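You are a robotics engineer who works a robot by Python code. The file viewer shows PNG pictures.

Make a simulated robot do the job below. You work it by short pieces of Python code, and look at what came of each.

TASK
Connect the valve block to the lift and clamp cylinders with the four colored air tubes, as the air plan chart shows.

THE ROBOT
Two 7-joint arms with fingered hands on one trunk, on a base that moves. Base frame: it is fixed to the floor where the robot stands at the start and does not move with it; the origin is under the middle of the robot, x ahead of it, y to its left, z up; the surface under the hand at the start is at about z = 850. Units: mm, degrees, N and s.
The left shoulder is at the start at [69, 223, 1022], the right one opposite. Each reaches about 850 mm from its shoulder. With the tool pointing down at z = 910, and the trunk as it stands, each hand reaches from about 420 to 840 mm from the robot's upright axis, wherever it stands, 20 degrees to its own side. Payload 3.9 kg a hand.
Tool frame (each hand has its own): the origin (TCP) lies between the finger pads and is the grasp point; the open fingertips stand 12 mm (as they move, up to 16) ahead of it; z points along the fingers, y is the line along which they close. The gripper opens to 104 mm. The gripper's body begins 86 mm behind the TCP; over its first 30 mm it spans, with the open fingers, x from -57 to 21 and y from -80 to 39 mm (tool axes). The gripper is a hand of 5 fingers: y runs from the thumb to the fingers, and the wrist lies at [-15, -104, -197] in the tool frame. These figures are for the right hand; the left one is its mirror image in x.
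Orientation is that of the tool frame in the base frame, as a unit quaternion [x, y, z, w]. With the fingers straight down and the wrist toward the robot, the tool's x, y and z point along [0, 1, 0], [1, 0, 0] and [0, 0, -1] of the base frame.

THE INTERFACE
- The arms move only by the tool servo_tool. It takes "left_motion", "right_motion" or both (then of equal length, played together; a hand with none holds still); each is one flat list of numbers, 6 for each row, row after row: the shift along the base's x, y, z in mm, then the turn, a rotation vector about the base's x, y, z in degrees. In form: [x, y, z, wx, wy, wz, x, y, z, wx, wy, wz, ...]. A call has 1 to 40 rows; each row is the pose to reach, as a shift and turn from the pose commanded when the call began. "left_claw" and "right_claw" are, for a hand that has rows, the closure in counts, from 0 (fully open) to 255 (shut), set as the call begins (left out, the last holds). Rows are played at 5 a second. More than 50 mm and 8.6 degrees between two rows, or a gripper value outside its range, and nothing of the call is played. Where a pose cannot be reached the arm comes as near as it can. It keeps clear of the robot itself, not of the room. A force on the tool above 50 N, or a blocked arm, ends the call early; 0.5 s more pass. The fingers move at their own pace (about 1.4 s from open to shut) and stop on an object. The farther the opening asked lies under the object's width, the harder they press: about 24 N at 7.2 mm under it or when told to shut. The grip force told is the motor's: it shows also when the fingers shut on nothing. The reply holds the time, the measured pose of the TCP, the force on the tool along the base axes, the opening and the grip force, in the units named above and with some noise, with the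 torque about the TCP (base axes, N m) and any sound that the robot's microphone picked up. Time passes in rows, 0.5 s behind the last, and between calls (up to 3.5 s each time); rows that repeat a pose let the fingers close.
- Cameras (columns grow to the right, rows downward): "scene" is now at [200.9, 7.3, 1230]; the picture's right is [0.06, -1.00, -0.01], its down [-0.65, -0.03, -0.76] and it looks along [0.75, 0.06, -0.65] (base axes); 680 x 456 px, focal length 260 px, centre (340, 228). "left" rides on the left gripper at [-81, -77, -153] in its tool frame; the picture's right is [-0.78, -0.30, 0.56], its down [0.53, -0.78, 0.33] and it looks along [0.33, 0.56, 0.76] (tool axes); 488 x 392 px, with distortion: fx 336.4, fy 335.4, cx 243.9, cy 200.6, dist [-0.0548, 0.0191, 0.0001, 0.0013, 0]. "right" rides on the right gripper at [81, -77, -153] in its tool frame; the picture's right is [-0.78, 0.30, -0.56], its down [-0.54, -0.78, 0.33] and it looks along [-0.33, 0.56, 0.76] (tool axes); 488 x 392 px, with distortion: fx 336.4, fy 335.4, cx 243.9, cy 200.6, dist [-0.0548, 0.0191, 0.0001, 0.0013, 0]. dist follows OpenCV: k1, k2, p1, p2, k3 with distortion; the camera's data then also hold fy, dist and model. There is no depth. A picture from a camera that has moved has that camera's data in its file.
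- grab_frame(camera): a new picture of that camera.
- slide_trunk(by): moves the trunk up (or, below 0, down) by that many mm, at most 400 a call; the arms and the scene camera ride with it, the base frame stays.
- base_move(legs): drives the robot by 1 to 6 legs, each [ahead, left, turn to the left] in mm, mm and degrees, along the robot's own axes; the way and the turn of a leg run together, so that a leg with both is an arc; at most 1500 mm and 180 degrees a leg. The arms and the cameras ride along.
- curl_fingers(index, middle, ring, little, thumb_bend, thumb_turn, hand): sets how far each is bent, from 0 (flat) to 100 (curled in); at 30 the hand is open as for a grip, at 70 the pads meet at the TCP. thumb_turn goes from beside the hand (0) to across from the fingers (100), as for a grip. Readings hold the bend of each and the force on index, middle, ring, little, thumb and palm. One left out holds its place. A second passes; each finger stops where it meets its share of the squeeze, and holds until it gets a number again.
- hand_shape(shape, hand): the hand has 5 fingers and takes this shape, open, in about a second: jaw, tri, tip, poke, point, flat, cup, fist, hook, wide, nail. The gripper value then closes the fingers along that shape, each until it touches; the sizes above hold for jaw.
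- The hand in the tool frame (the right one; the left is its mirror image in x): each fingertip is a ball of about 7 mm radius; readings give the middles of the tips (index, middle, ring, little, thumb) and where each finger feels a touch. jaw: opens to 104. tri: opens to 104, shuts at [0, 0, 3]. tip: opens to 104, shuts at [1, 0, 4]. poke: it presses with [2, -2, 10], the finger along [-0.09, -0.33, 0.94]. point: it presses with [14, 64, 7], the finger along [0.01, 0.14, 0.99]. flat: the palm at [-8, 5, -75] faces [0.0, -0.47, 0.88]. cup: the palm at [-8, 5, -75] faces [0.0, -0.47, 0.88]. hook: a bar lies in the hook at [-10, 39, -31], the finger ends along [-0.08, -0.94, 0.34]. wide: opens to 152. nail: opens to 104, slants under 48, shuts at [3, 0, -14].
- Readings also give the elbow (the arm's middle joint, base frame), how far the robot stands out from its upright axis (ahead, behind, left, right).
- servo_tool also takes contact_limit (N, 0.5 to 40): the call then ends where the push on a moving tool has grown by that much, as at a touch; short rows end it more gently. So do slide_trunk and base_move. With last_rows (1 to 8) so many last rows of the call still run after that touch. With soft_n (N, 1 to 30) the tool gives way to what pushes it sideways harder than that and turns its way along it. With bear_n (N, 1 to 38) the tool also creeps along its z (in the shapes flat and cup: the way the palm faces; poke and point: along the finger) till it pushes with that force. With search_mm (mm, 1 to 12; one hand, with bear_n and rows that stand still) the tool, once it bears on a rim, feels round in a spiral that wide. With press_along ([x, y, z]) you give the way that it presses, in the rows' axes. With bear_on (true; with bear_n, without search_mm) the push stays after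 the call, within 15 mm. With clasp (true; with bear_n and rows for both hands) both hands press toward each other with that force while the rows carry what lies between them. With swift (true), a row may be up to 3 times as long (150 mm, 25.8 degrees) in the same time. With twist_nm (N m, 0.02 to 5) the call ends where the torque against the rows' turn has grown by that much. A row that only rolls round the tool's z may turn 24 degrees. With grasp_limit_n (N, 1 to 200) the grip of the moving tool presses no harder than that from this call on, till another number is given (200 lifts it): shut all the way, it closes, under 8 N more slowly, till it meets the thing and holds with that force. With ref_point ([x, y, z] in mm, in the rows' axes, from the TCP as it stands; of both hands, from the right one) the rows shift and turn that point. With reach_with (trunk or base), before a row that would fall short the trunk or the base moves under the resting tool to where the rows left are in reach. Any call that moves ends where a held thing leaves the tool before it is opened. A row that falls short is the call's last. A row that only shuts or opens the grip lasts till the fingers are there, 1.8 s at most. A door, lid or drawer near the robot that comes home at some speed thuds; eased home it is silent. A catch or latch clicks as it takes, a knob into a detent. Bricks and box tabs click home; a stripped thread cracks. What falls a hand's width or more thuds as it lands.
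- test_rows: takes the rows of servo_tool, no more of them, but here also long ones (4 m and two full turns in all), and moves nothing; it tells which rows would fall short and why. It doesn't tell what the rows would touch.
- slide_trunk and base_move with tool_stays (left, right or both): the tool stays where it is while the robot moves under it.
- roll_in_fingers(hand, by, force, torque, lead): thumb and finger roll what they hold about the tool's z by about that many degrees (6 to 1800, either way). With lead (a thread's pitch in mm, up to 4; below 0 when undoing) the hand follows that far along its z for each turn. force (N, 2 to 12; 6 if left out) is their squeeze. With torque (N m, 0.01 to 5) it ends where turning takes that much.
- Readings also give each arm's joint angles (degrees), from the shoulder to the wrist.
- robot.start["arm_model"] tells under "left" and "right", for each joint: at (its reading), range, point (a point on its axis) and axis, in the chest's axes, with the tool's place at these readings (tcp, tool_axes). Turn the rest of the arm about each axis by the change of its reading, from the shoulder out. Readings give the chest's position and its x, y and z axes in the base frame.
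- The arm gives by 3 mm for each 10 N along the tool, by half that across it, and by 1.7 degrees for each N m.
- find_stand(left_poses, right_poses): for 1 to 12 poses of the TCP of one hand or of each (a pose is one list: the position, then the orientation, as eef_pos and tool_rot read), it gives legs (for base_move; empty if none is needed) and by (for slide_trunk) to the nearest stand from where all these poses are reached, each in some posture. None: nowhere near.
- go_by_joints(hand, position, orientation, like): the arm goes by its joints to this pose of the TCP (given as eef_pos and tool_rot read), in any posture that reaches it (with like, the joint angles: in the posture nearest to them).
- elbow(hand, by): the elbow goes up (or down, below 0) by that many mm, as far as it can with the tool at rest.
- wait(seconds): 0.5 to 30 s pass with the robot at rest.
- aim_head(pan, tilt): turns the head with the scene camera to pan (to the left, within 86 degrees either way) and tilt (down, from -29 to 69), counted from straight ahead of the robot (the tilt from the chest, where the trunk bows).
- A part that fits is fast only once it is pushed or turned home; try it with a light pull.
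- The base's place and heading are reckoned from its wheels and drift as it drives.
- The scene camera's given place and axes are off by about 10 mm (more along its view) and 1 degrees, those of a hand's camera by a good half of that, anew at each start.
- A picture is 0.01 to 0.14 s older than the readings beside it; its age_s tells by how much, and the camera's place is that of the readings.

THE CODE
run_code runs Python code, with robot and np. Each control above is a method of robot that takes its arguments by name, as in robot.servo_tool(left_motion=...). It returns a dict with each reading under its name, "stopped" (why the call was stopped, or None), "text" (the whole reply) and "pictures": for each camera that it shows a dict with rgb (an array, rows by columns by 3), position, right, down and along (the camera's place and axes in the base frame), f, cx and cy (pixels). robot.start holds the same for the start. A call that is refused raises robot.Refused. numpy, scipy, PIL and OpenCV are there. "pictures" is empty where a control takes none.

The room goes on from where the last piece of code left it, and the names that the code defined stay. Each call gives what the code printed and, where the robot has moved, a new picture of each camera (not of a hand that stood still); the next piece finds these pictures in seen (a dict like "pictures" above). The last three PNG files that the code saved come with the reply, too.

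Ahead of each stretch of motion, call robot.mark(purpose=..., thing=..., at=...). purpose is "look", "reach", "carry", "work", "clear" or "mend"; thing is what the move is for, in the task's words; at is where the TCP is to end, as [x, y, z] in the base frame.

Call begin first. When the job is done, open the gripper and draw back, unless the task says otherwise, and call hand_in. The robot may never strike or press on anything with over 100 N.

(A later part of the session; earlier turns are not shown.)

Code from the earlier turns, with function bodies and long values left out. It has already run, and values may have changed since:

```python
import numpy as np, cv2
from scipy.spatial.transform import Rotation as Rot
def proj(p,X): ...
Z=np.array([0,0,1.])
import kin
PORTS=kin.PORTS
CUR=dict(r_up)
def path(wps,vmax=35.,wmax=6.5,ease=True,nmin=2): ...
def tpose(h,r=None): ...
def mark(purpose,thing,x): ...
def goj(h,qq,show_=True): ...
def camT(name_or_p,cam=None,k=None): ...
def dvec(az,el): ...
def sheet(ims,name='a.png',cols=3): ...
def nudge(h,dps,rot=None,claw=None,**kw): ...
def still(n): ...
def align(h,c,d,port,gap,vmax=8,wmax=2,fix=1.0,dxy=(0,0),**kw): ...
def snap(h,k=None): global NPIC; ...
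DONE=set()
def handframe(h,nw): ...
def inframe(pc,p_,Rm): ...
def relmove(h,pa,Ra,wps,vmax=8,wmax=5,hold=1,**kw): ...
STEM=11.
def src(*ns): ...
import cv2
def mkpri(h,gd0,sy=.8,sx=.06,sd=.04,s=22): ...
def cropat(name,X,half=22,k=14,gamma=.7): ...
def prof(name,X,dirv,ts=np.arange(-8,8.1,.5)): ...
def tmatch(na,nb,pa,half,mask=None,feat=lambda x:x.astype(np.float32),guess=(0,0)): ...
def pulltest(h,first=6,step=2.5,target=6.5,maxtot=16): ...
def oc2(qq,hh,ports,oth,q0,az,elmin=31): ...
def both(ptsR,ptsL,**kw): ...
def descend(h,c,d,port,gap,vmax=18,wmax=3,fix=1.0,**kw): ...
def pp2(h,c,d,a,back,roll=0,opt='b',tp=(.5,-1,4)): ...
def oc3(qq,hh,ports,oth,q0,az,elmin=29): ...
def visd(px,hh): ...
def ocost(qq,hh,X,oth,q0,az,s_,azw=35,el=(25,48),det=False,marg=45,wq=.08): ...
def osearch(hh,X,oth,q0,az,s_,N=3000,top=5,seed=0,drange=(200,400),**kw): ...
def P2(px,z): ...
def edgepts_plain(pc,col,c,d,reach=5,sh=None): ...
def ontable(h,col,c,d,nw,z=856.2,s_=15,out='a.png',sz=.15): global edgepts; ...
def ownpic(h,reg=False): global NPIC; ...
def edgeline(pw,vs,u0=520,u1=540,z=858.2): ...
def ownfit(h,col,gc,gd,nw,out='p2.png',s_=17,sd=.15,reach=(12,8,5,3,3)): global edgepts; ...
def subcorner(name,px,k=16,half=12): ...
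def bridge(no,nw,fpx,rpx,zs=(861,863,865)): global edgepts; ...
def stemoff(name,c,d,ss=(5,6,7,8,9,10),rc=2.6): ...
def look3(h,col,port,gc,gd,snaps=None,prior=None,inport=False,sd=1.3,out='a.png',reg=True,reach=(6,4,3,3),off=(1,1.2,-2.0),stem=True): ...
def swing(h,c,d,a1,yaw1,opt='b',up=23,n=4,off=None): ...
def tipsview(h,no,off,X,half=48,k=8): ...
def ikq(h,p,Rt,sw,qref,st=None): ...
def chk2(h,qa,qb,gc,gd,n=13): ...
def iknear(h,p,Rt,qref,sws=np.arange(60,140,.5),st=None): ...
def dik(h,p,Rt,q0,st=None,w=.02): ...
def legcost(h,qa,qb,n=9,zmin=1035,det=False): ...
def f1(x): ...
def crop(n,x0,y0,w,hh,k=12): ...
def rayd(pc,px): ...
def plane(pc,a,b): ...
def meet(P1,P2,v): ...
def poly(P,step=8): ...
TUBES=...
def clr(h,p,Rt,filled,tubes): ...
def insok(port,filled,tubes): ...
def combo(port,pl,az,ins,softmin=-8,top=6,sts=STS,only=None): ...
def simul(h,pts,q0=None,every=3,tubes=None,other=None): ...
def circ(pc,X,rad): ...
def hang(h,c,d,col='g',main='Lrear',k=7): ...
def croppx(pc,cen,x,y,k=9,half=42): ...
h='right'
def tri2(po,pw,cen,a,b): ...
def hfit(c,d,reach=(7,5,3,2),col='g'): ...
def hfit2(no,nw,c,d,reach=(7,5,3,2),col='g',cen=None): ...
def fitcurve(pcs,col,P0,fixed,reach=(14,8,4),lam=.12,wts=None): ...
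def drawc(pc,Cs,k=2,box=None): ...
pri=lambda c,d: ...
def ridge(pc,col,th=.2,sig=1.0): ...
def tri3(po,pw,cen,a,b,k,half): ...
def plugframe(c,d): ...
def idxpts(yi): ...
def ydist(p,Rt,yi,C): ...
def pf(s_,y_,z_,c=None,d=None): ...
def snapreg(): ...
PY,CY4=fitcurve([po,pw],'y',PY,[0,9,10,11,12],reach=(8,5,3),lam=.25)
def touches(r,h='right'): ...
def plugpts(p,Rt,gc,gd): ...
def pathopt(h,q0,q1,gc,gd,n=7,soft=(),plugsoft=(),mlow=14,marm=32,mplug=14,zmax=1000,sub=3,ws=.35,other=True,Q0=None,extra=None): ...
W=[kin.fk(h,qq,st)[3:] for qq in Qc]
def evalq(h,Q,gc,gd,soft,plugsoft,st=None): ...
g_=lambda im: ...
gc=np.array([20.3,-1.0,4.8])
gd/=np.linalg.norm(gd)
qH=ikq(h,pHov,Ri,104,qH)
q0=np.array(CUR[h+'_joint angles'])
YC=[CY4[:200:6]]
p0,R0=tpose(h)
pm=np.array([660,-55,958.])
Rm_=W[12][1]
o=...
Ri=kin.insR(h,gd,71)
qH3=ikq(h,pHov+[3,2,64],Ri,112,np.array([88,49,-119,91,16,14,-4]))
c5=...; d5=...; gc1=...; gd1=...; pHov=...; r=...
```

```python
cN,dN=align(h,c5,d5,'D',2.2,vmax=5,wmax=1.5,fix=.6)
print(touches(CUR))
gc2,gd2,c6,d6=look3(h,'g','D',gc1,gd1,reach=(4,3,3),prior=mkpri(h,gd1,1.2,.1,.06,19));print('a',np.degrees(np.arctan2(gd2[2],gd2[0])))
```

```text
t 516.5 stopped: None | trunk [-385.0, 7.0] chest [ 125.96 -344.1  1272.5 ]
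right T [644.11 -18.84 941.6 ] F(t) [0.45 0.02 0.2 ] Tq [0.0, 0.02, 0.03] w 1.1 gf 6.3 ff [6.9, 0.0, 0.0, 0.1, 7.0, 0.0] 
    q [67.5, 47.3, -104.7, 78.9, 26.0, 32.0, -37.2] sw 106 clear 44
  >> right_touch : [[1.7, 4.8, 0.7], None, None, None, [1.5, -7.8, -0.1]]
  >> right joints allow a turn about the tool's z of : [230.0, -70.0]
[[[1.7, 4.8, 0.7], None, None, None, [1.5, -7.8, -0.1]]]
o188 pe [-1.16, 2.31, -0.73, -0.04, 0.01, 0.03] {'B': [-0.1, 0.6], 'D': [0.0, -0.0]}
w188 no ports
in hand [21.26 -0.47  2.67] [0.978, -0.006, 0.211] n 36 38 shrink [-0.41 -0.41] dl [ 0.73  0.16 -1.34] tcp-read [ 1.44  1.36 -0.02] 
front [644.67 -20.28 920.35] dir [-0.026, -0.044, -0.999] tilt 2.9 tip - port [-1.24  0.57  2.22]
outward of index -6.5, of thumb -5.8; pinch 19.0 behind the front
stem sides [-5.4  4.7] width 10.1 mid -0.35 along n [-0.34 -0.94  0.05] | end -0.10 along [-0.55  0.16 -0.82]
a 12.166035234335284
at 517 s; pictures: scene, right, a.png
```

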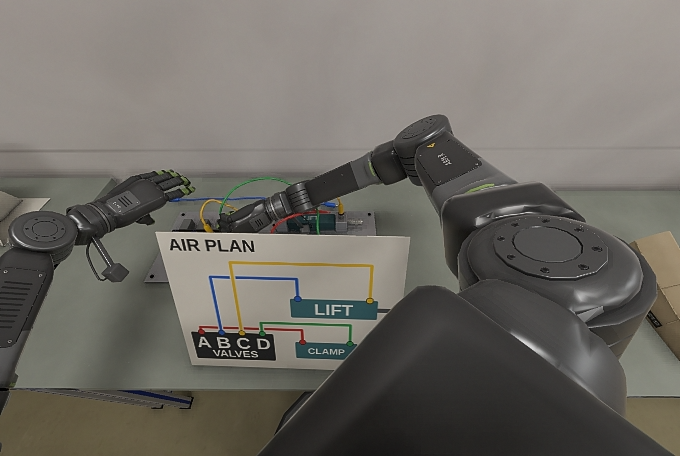

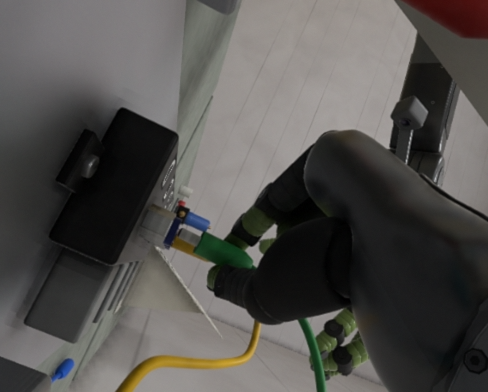

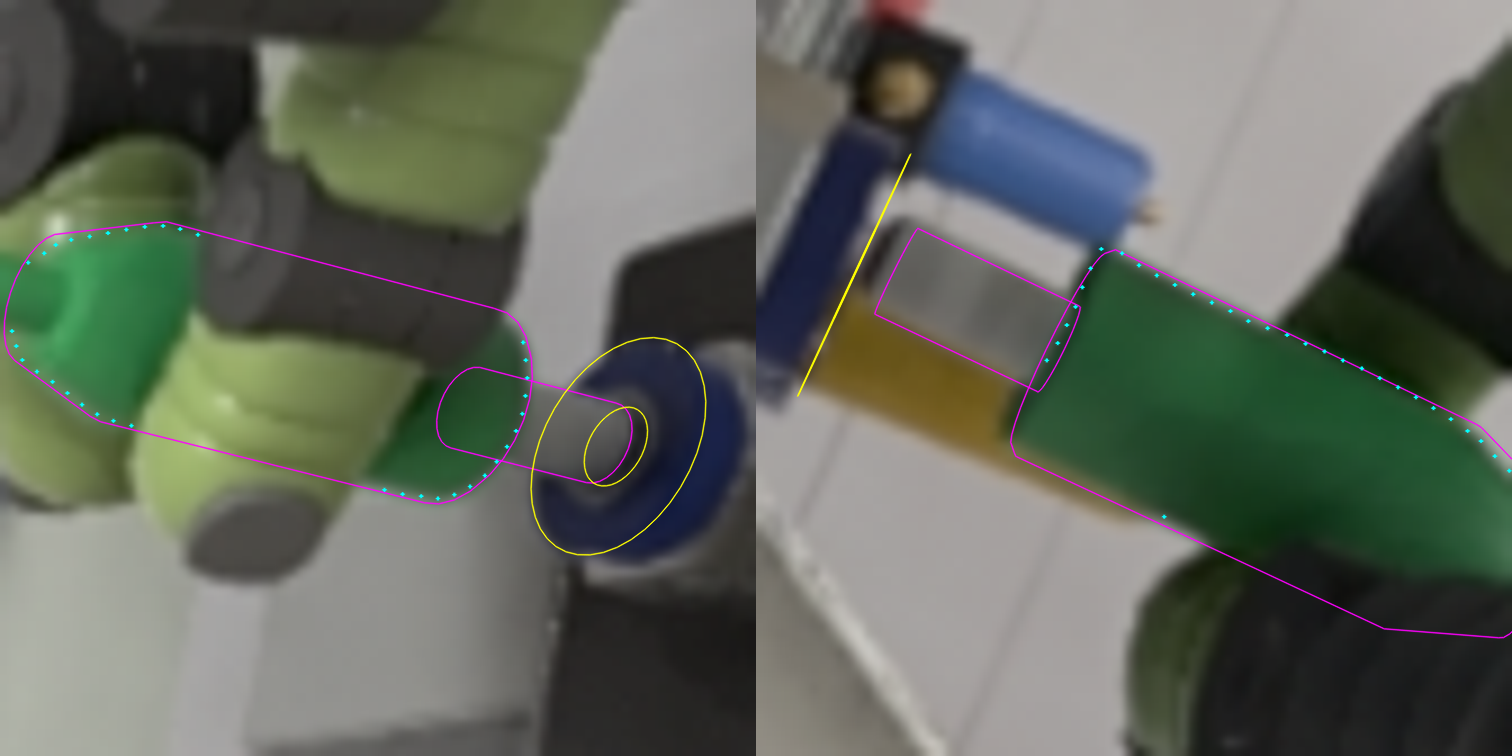

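```python
no,nw='o188','w188';pw=camT(nw);po=camT(no)
p_h,R_h=handframe(h,nw);pwi=inframe(pw,p_h,R_h)
tipx=proj(pwi,gc2+STEM*gd2)[0];ax=tipx-proj(pwi,gc2)[0];ax/=np.linalg.norm(ax);nn=np.array([-ax[1],ax[0]]);k=16;hw=26
M=np.c_[nn/k,ax/k,tipx-hw*nn-hw*ax];im=cv2.warpAffine(pw['rgb'],M,(2*hw*k,2*hw*k),flags=cv2.INTER_LANCZOS4|cv2.WARP_INVERSE_MAP);im=(255*(im/255.)**.6).astype(np.uint8).copy()
for x in range(0,2*hw*k,k*4): cv2.line(im,(x,0),(x,12),(255,0,0),1)
cv2.drawMarker(im,(hw*k,hw*k),(255,0,0),0,14,1)
sheet([im,cropat(no,np.array(PORTS['D']),half=22,k=18,gamma=.55)],'a.png',cols=2)
print('px per mm',np.linalg.norm(proj(pwi,gc2+STEM*gd2)[0]-proj(pwi,gc2+(STEM-1)*gd2)[0])*k)
X=c6+STEM*d6
for nm,e in (('u',[1,0,0]),('v',[0,1,0]),('z',[0,0,1])): dpx=proj(pwi,gc2+STEM*gd2+np.array(e)@R_h)[0]-tipx;print(nm,(dpx@nn*k).round(1),(dpx@ax*k).round(1),'| obs',((proj(po,X+e)[0]-proj(po,X)[0])*18).round(1))
```

```text
px per mm 29.30087852252285
u -29.4 -0.4 | obs [-21.2   4.6]
v -2.4 0.2 | obs [-4.9 27. ]
z 0.9 -29.3 | obs [-23.7  -7.7]
at 517 s; pictures: a.png
```

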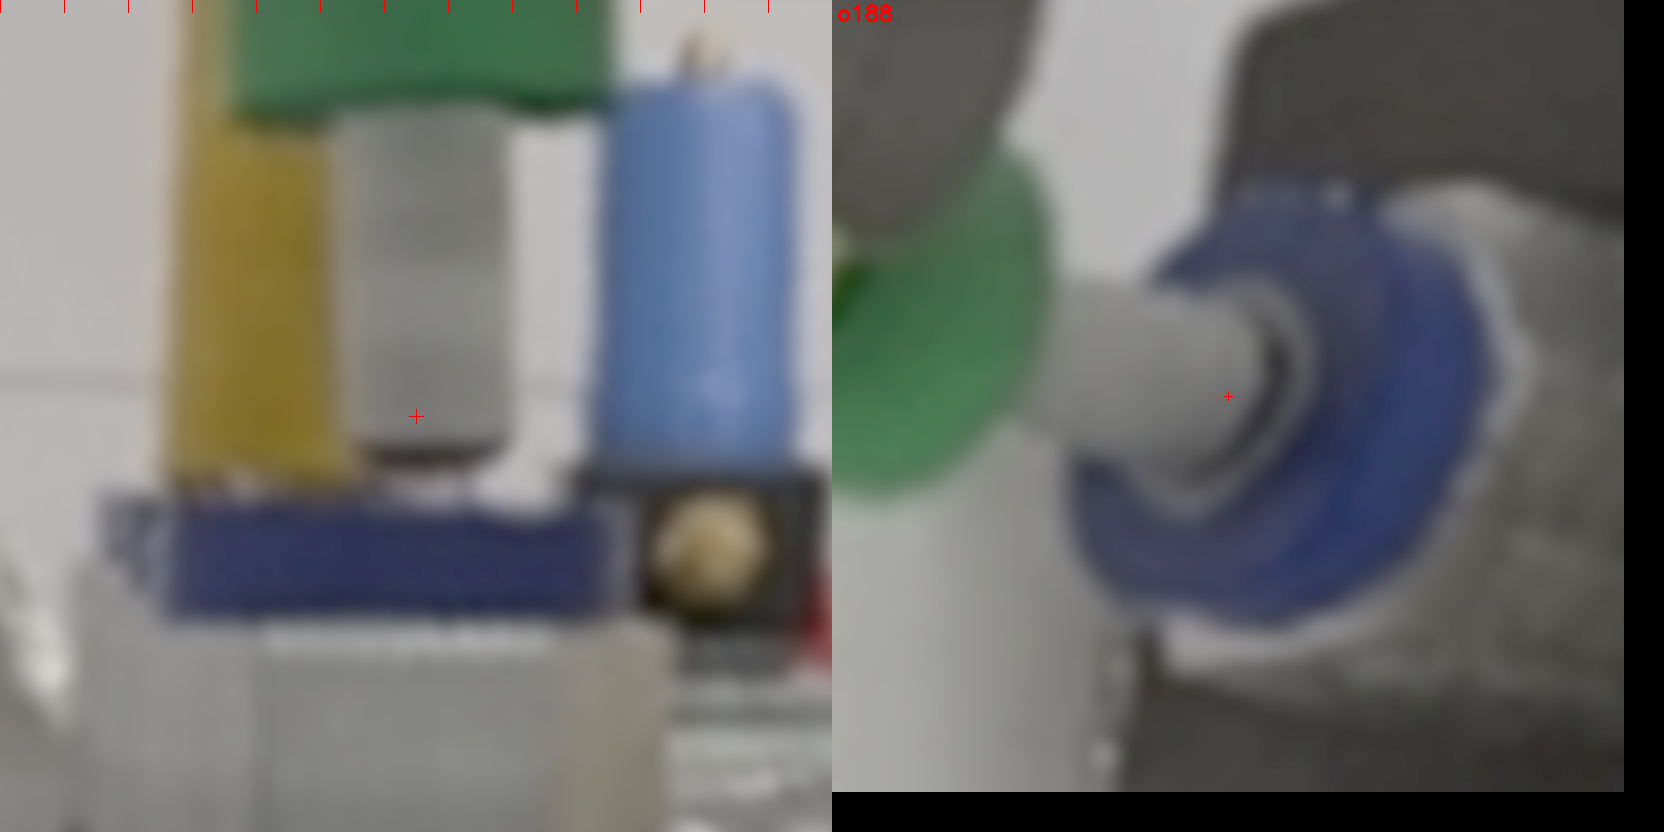

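```python
def sidezoom(h,no,nw,gc,gd,port,out='b.png'):
    pw=camT(nw);p_h,R_h=handframe(h,nw);pwi=inframe(pw,p_h,R_h)
    tipx=proj(pwi,gc+STEM*gd)[0];ax=tipx-proj(pwi,gc)[0];ax/=np.linalg.norm(ax);nn=np.array([-ax[1],ax[0]]);k=16;hw=26
    M=np.c_[nn/k,ax/k,tipx-hw*nn-hw*ax];im=cv2.warpAffine(pw['rgb'],M,(2*hw*k,2*hw*k),flags=cv2.INTER_LANCZOS4|cv2.WARP_INVERSE_MAP);im=(255*(im/255.)**.6).astype(np.uint8).copy()
    cv2.drawMarker(im,(hw*k,hw*k),(255,0,0),0,14,1);sheet([im,cropat(no,np.array(PORTS[port]),half=22,k=18,gamma=.55)],out,cols=2)
    po=camT(no);X=np.array(PORTS[port])
    for nm,e in (('u',[1,0,0]),('v',[0,1,0]),('z',[0,0,1])): dpx=proj(pwi,gc+STEM*gd+np.array(e)@R_h)[0]-tipx;print(nm,(dpx@nn*k).round(1),(dpx@ax*k).round(1),'| obs',((proj(po,X+e)[0]-proj(po,X)[0])*18).round(1))
r=nudge(h,[[1.2,-.45,-.3]]*2);print(touches(r))
sn=snap(h);gc2,gd2,c6,d6=look3(h,'g','D',gc2,gd2,snaps=sn,reach=(4,3,3),prior=mkpri(h,gd2,1.2,.1,.06,19),out=None);sidezoom(h,*sn,gc2,gd2,'D')
```

```text
t 517.4 stopped: None | trunk [-385.0, 7.0] chest [ 125.92 -344.19 1272.5 ]
right T [645.76 -18.82 945.3 ] F(t) [-0.05  0.13  0.2 ] Tq [-0.01, 0.01, -0.03] w 1.0 gf 6.0 ff [6.9, 0.0, 0.1, 0.1, 6.8, 0.0] 
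    q [67.9, 47.3, -104.9, 78.7, 25.9, 32.3, -36.8] sw 107 clear 45
  >> right_touch : [[2.0, 5.7, 0.3], None, None, None, [1.5, -7.8, 0.3]]
  >> right joints allow a turn about the tool's z of : [230.0, -70.0]
[[[2.0, 5.7, 0.3], None, None, None, [1.5, -7.8, 0.3]]]
o189 pe [-1.19, 2.23, -0.77, -0.04, 0.01, 0.04] {'B': [-0.1, 0.6], 'D': [0.0, -0.0]}
w189 no ports
in hand [20.98 -0.23  3.41] [0.976, -0.017, 0.216] n 37 43 shrink [-0.47 -0.54] dl [ 0.71  0.32 -0.38] tcp-read [ 1.24  0.95 -1.97] 
front [646.22 -19.83 922.18] dir [-0.012, -0.042, -0.999] tilt 2.5 tip - port [0.47 1.05 4.04]
outward of index -5.8, of thumb -5.1; pinch 18.9 behind the front
stem sides [-2.9  2.9] width 5.8 mid -0.00 along n [-0.34 -0.94  0.04] | end 2.80 along [-0.54  0.16 -0.82]
u -29.3 0.1 | obs [-21.2   4.6]
v -2.4 0.3 | obs [-4.9 26.8]
z 0.4 -29.2 | obs [-23.5  -7.6]
at 517 s; pictures: scene, b.png
```

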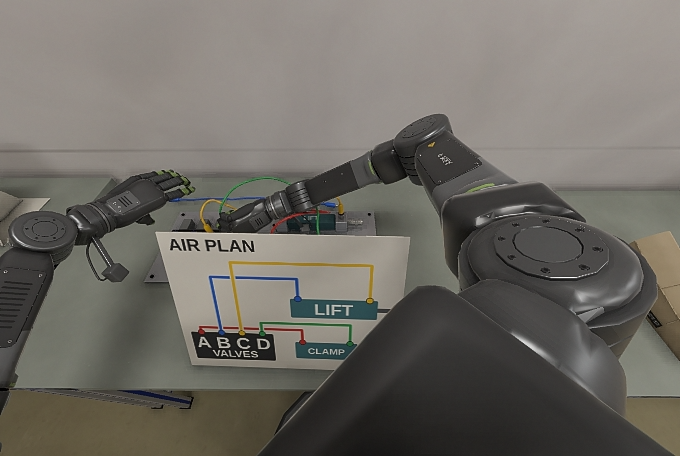

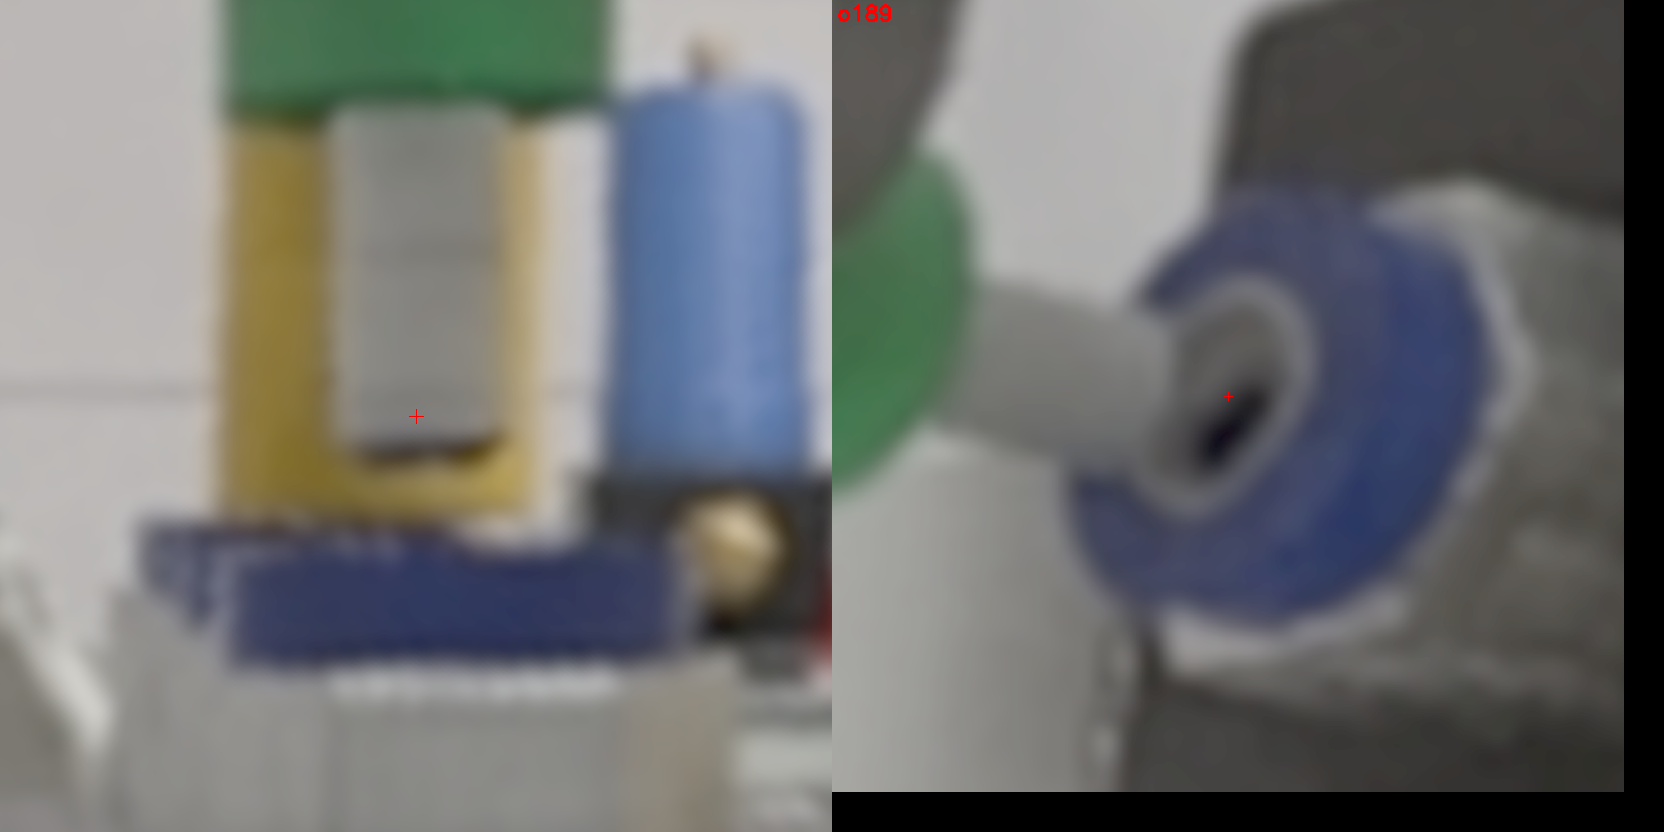

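```python
sn=snap(h);gc2,gd2,c6,d6=look3(h,'g','D',gc2,gd2,snaps=sn,reach=(4,3,3),prior=mkpri(h,gd2,1.2,.1,.06,19),out=None);sidezoom(h,*sn,gc2,gd2,'D')
```

```text
o190 pe [-1.2, 2.21, -0.79, -0.04, 0.01, 0.04] {'B': [-0.1, 0.6], 'D': [0.0, -0.0]}
w190 no ports
in hand [21.   -0.25  3.37] [0.976, -0.017, 0.216] n 37 43 shrink [-0.48 -0.56] dl [ 0.71  0.33 -0.4 ] tcp-read [ 1.24  0.96 -1.99] 
front [646.22 -19.88 922.15] dir [-0.012, -0.042, -0.999] tilt 2.5 tip - port [0.47 0.99 4.02]
outward of index -5.9, of thumb -5.1; pinch 18.9 behind the front
stem sides [-2.9  2.8] width 5.7 mid -0.05 along n [-0.34 -0.94  0.04] | end 2.80 along [-0.55  0.16 -0.82]
u -29.3 0.1 | obs [-21.2   4.6]
v -2.4 0.3 | obs [-4.9 26.8]
z 0.4 -29.2 | obs [-23.5  -7.6]
at 517 s; pictures: b.png
```

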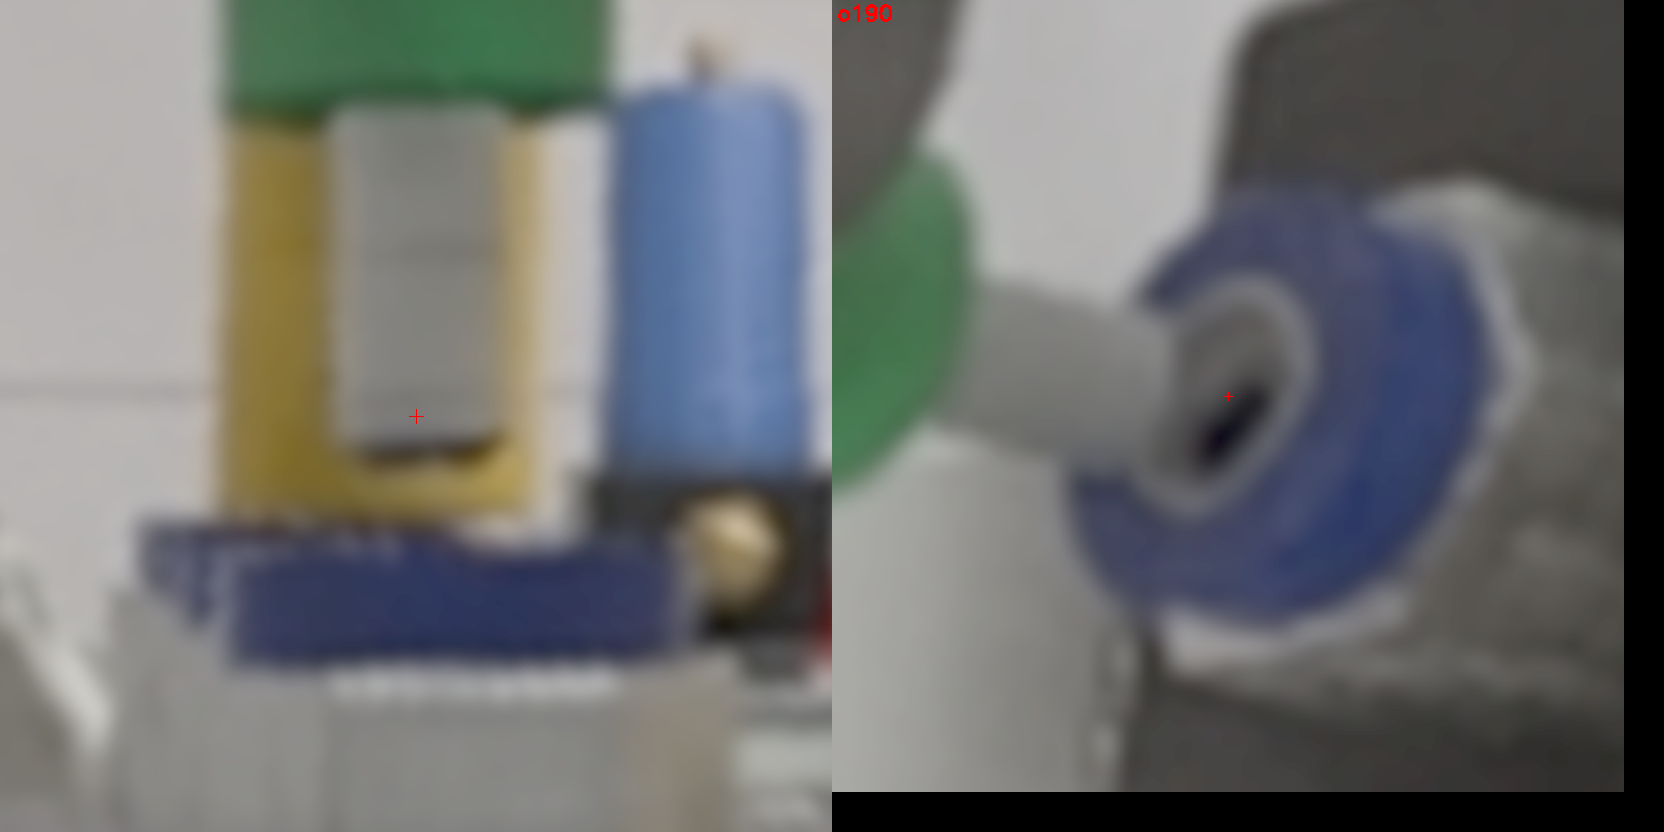

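```python
mark('work','green tube plug into port D',np.array(PORTS['D'])+[0,0,20])
dl=np.array([-1.1,-.55,0]);rows_=[dl*.6+[0,0,-1],dl+[0,0,-2]]+[dl+[0,0,-z] for z in (3,4,5.2,6.6,8,9.4,10.5,10.5)]
r=nudge(h,rows_,contact_limit=4);print(touches(r),r.get('heard'))
sn=snap(h);sidezoom(h,*sn,gc2,gd2,'D')
```

```text
t 519.7 stopped: stopped in row 9 (right hand): the force on the tool changed by as much as was asked; the commanded pose now lies on the row's line, as far along as the tool got | trunk [-387.0, 5.0] chest [ 125.82 -344.15 1272.5 ]
right T [645.34 -19.51 937.9 ] F(t) [ 0.46 -0.21  1.3 ] Tq [0.0, 0.03, -0.03] w 0.9 gf 5.8 ff [7.0, 0.0, 0.0, 0.0, 6.7, 0.0] 
    q [66.7, 47.0, -104.4, 78.1, 25.8, 32.5, -37.4] sw 106 clear 42
  >> right_touch : [[2.1, 4.8, -0.2], None, None, None, [1.1, -7.1, -0.8]]
  >> right joints allow a turn about the tool's z of : [230.0, -70.0]
  >> stopped in row 9 (right hand) : the force on the tool changed by as much as was asked; the commanded pose now lies on the row's line, as far along as the tool got
[[[2.1, 4.8, -0.2], None, None, None, [1.1, -7.1, -0.8]]] None
u -29.3 0.1 | obs [-21.2   4.3]
v -2.4 0.2 | obs [-4.9 26.9]
z 0.4 -29.2 | obs [-23.6  -7.6]
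at 520 s; pictures: scene, right, b.png
```

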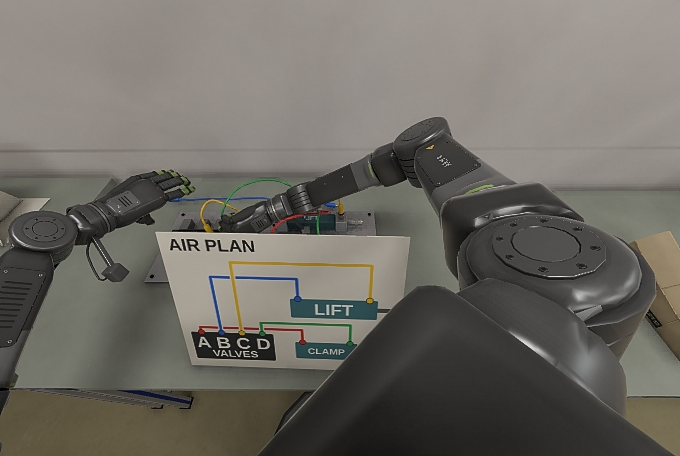

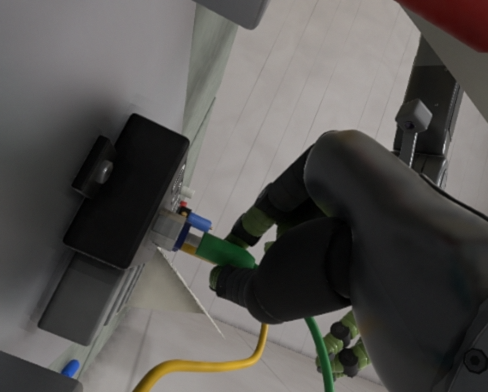

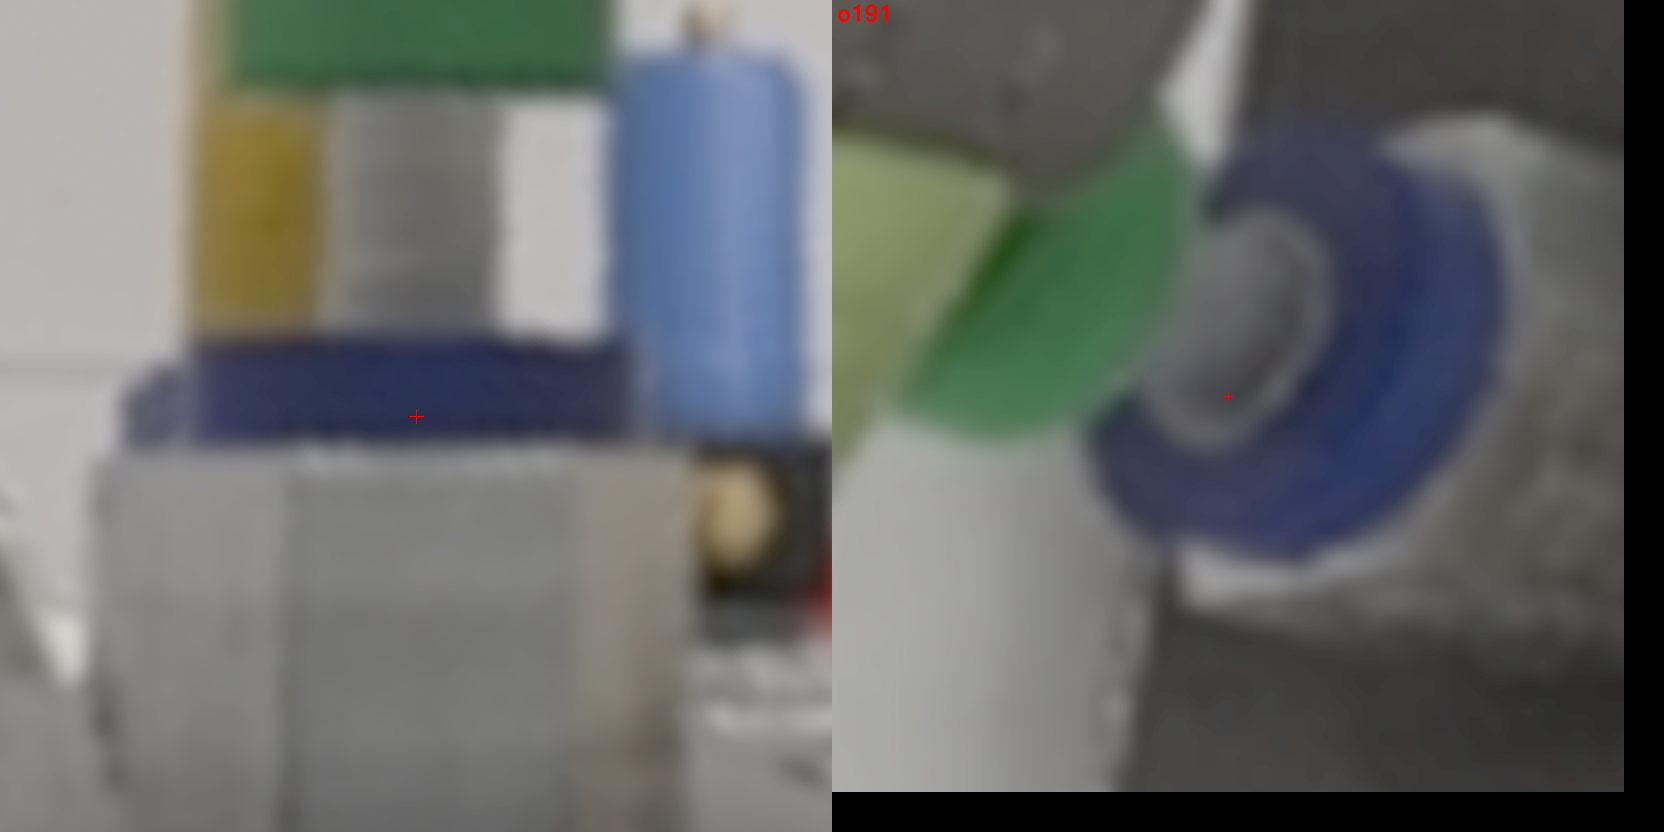

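```python
r=nudge(h,[[0,0,-z] for z in (1.5,3,4.5,6,7.5,8.5,8.5)],contact_limit=7.5,grasp_limit_n=12);print(touches(r),r.get('heard'))
sn=snap(h);gc3,gd3,c7,d7=look3(h,'g','D',gc2,gd2,snaps=sn,reach=(4,3,3),prior=mkpri(h,gd2,1.2,.1,.06,19),inport=True,stem=False);sidezoom(h,*sn,gc2,gd2,'D')
```

```text
t 521.5 stopped: stopped in row 6 (right hand): the force on the tool changed by as much as was asked; the commanded pose now lies on the row's line, as far along as the tool got | trunk [-387.0, 5.0] chest [ 127.04 -343.16 1272.9 ]
right T [645.29 -19.37 935.2 ] F(t) [1.48 3.28 0.1 ] Tq [-0.01, 0.01, 0.0] w 1.6 gf 12.2 ff [11.3, 0.0, 0.0, 0.0, 11.1, 0.0] 
    q [65.9, 46.6, -103.8, 77.3, 25.7, 33.2, -37.9] sw 106 clear 39
  >> right_touch : [[2.5, 4.9, -5.2], None, None, None, [1.4, -7.2, -5.8]]
  >> right joints allow a turn about the tool's z of : [230.0, -70.0]
  >> stopped in row 6 (right hand) : the force on the tool changed by as much as was asked; the commanded pose now lies on the row's line, as far along as the tool got
[[[2.5, 4.9, -5.2], None, None, None, [1.4, -7.2, -5.8]]] None
o192 pe [-1.15, 2.27, -0.71, -0.05, 0.01, 0.02] {'B': [-0.1, 0.6], 'D': [0.0, -0.0]}
w192 no ports
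in hand [21.24 -0.31  0.06] [0.917, -0.037, 0.398] n 36 40 shrink [-0.32 -0.22] dl [2.05 0.38 0.54] tcp-read [ 1.63  1.91 -1.28] 
front [645.06 -22.44 913.36] dir [0.071, 0.137, -0.988] tilt 8.9 tip - port [ 0.21  0.41 -4.66]
outward of index -11.2, of thumb -9.6; pinch 16.8 behind the front
u -29.3 0.0 | obs [-21.2   4.6]
v -2.5 0.5 | obs [-4.9 26.8]
z 0.5 -29.2 | obs [-23.5  -7.6]
at 522 s; pictures: scene, a.png, b.png
```

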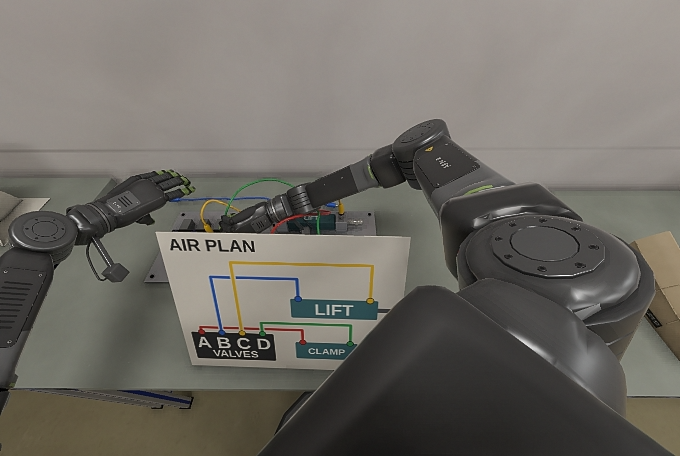

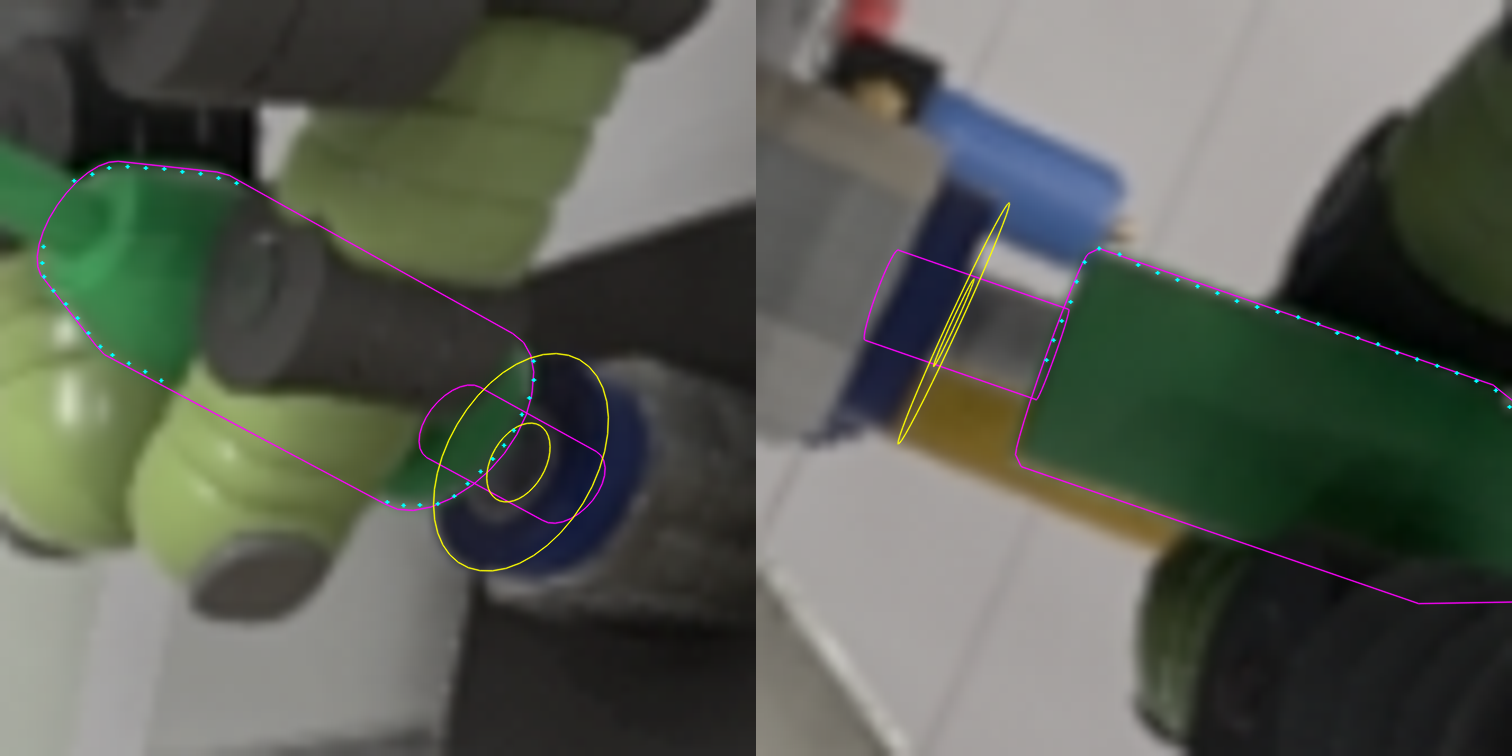

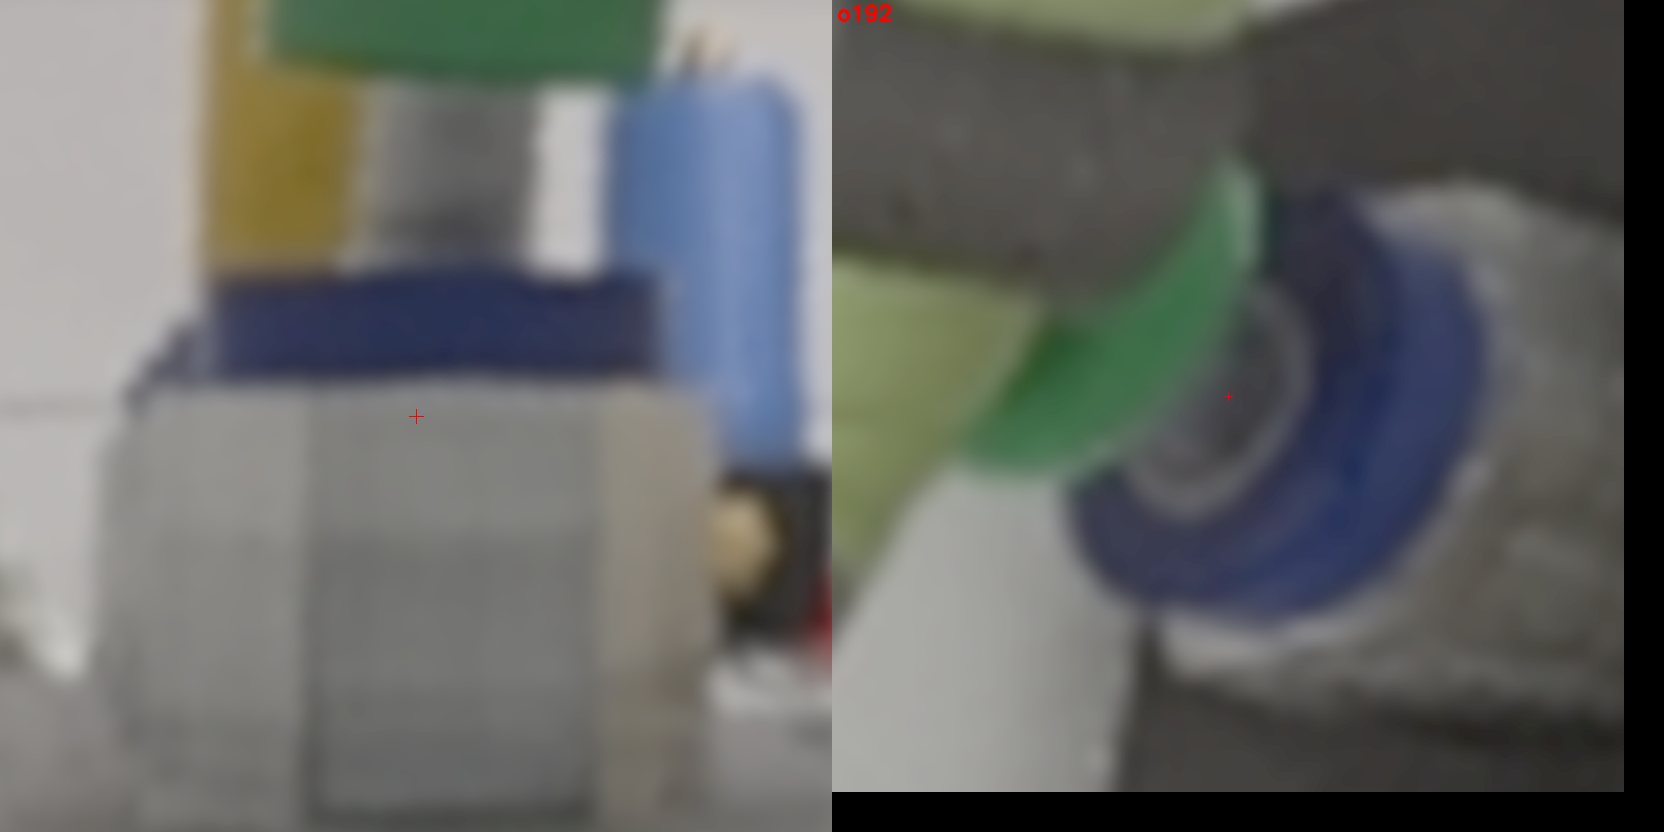

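```python
p0,R0=tpose(h);off=np.array([1.4,1.4,-1.3]);tp0=np.array([0.5,-1,3.5])
Rg=kin.insR(h,kin.plugdir(h,'a',22),70);X1=np.array(PORTS['D'])+[0,0,6.5+20];pg=X1-Rg@np.array([0.5,-.5,2.0])
print(pg,p0+off,np.round(clr(h,pg,Rg,sorted(DONE),[TUBES['r']]),1),np.round(clr(h,pg-[0,0,9],Rg,sorted(DONE),[TUBES['r']]),1))
pts=[(p0+off,R0)]*3+path([(p0+off,R0),(pg,Rg)],2.5,2.5);pts+=[pts[-1]]*2
mark('mend','green tube plug in port D',pg)
r=nudge(h,[p-p0-off for p,Rm in pts],[np.degrees(Rot.from_matrix(Rm@R0.T).as_rotvec()) for p,Rm in pts],claw=200);print(touches(r),r.get('heard'))
sn=snap(h);p_,R_=tpose(h);cS=np.array(PORTS['D'])+[0,0,6.3]
gc3,gd3,c7,d7=look3(h,'g','D',(cS-p_-off)@R_,-Z@R_,snaps=sn,reach=(7,5,3,3),inport=True,stem=False)
```

```text
[644.58 -22.73 934.86] [646.69 -17.97 933.9 ] [100.8  12.6   1.8] [99.6  9.2 -5.8]
t 525.0 stopped: None | trunk [-387.0, 5.0] chest [ 125.38 -344.17 1271.6 ]
right T [642.08 -24.07 937.5 ] F(t) [-0.09  0.04  0.7 ] Tq [-0.01, -0.01, -0.02] w 22.1 gf 0.2 ff [0.1, 0.1, 0.0, 0.0, 0.0, 0.0] 
    q [74.0, 47.5, -111.4, 81.2, 22.5, 28.2, -27.4] sw 110 clear 56
  >> left_mean force : [0.13, -0.04, 0.32]
  >> right_mean force : [0.21, -0.12, 0.23]
  >> right joints allow a turn about the tool's z of : [230.0, -50.0]
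[] None
o193 pe [-1.15, 2.31, -0.73, -0.04, 0.01, 0.04] {'B': [-0.1, 0.6], 'D': [0.0, -0.0]}
w193 pe [0.9, 2.34, -0.0, -0.04, 0.03, -0.01] {'D': [0.0, 0.0]}
in hand [20.68 -0.74 10.81] [0.896, 0.059, 0.441] n 31 51 shrink [-0.58 -0.52] dl [ 0.01 -0.1  -0.39] tcp-read [ 2.35  0.26 -0.52] 
front [645.88 -22.01 913.76] dir [-0.031, 0.085, -0.996] tilt 5.2 tip - port [-0.08  0.26 -4.35]
outward of index -3.2, of thumb -2.4; pinch 21.6 behind the front
at 525 s; pictures: scene, right, a.png
```

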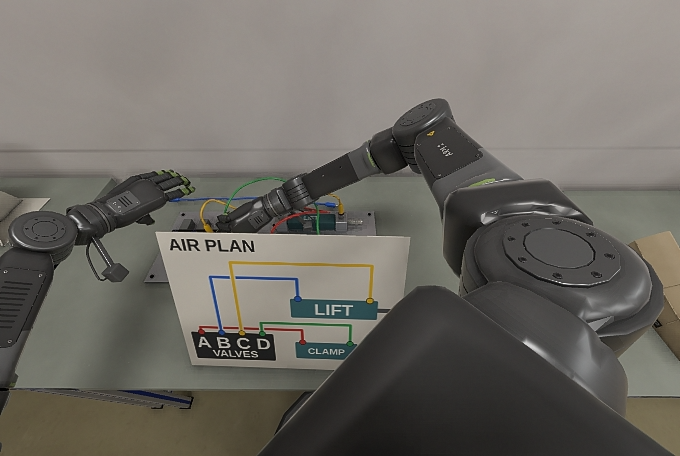

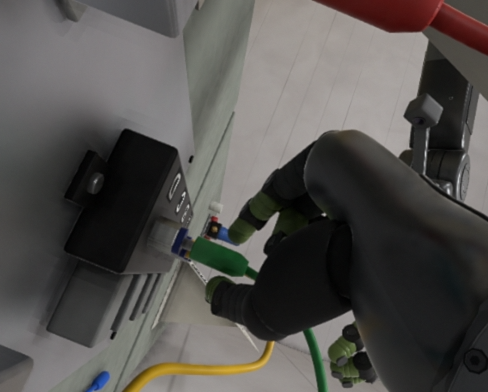

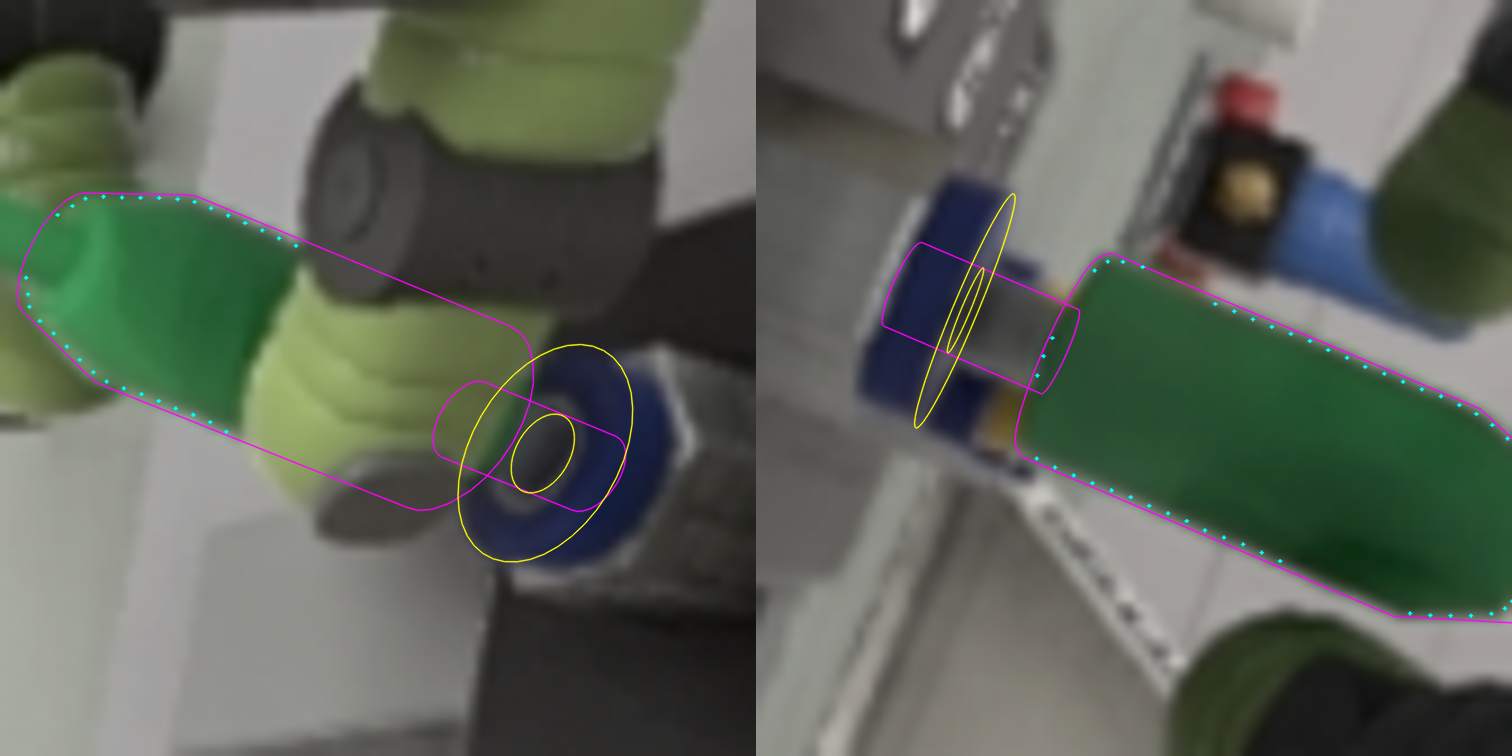

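```python
mark('work','green tube plug into port D',np.array(PORTS['D'])+[0,0,20])
r=nudge(h,still(4),claw=255,grasp_limit_n=7);print(r['right_fingertips'][0],r['right_fingertips'][4],touches(r))
fw=dvec(70,0)*1.8
r=nudge(h,[fw*.5+[0,0,-.5],fw+[0,0,-1.5],fw+[0,0,-1.5]],grasp_limit_n=14);print(r['right_fingertips'][0],r['right_fingertips'][4],touches(r))
gc3,gd3,c7,d7=look3(h,'g','D',gc3,gd3,reach=(5,3,3),inport=True,stem=False)
```

```text
t 526.9 stopped: None | trunk [-387.0, 5.0] chest [ 125.38 -344.17 1271.6 ]
right T [642.2  -23.57 937.2 ] F(t) [0.26 0.32 0.3 ] Tq [0.02, -0.01, -0.01] w 7.4 gf 3.0 ff [3.1, 0.1, 0.0, 0.1, 3.1, 0.0] 
    q [73.9, 47.4, -111.4, 81.0, 22.5, 28.4, -27.4] sw 110 clear 56
  >> left_mean force : [-0.17, 0.14, -0.05]
  >> right_mean force : [0.14, 0.13, 0.34]
  >> right_touch : [[2.0, 4.0, 2.7], None, None, None, [1.0, -9.6, 0.5]]
  >> right joints allow a turn about the tool's z of : [230.0, -50.0]
[0.9, 8.9, 4.6] [-0.2, -14.0, 2.5] [[[2.0, 4.0, 2.7], None, None, None, [1.0, -9.6, 0.5]]]
t 528.0 stopped: None | trunk [-387.0, 5.0] chest [ 125.02 -344.23 1271.6 ]
right T [643.21 -22.06 937.7 ] F(t) [0.72 1.1  2.9 ] Tq [0.02, -0.01, -0.03] w 7.2 gf 13.4 ff [8.9, 0.1, 0.0, 0.1, 8.6, 0.0] 
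    q [73.6, 47.0, -111.2, 80.3, 22.6, 28.7, -27.4] sw 110 clear 55
  >> right_touch : [[1.9, 5.5, 1.5], None, None, None, [0.7, -7.7, -1.0]]
  >> right joints allow a turn about the tool's z of : [230.0, -50.0]
[0.3, 7.7, 4.1] [0.4, -13.1, 2.4] [[[1.9, 5.5, 1.5], None, None, None, [0.7, -7.7, -1.0]]]
o194 pe [-1.19, 2.25, -0.85, -0.04, 0.01, 0.04] {'B': [-0.1, 0.6], 'D': [0.0, -0.0]}
w194 pe [-0.71, 2.53, -0.08, -0.05, -0.02, -0.0] {'D': [-0.0, 0.0]}
in hand [19.73  0.03  8.65] [0.887, 0.017, 0.462] n 39 38 shrink [-0.5  -0.33] dl [ 0.1  -0.23 -0.8 ] tcp-read [ 2.15 -0.53 -2.63] 
front [645.5  -22.07 913.54] dir [0.015, 0.093, -0.996] tilt 5.4 tip - port [ 0.04  0.29 -4.56]
outward of index -4.9, of thumb -3.4; pinch 19.7 behind the front
at 528 s; pictures: scene, right, a.png
```

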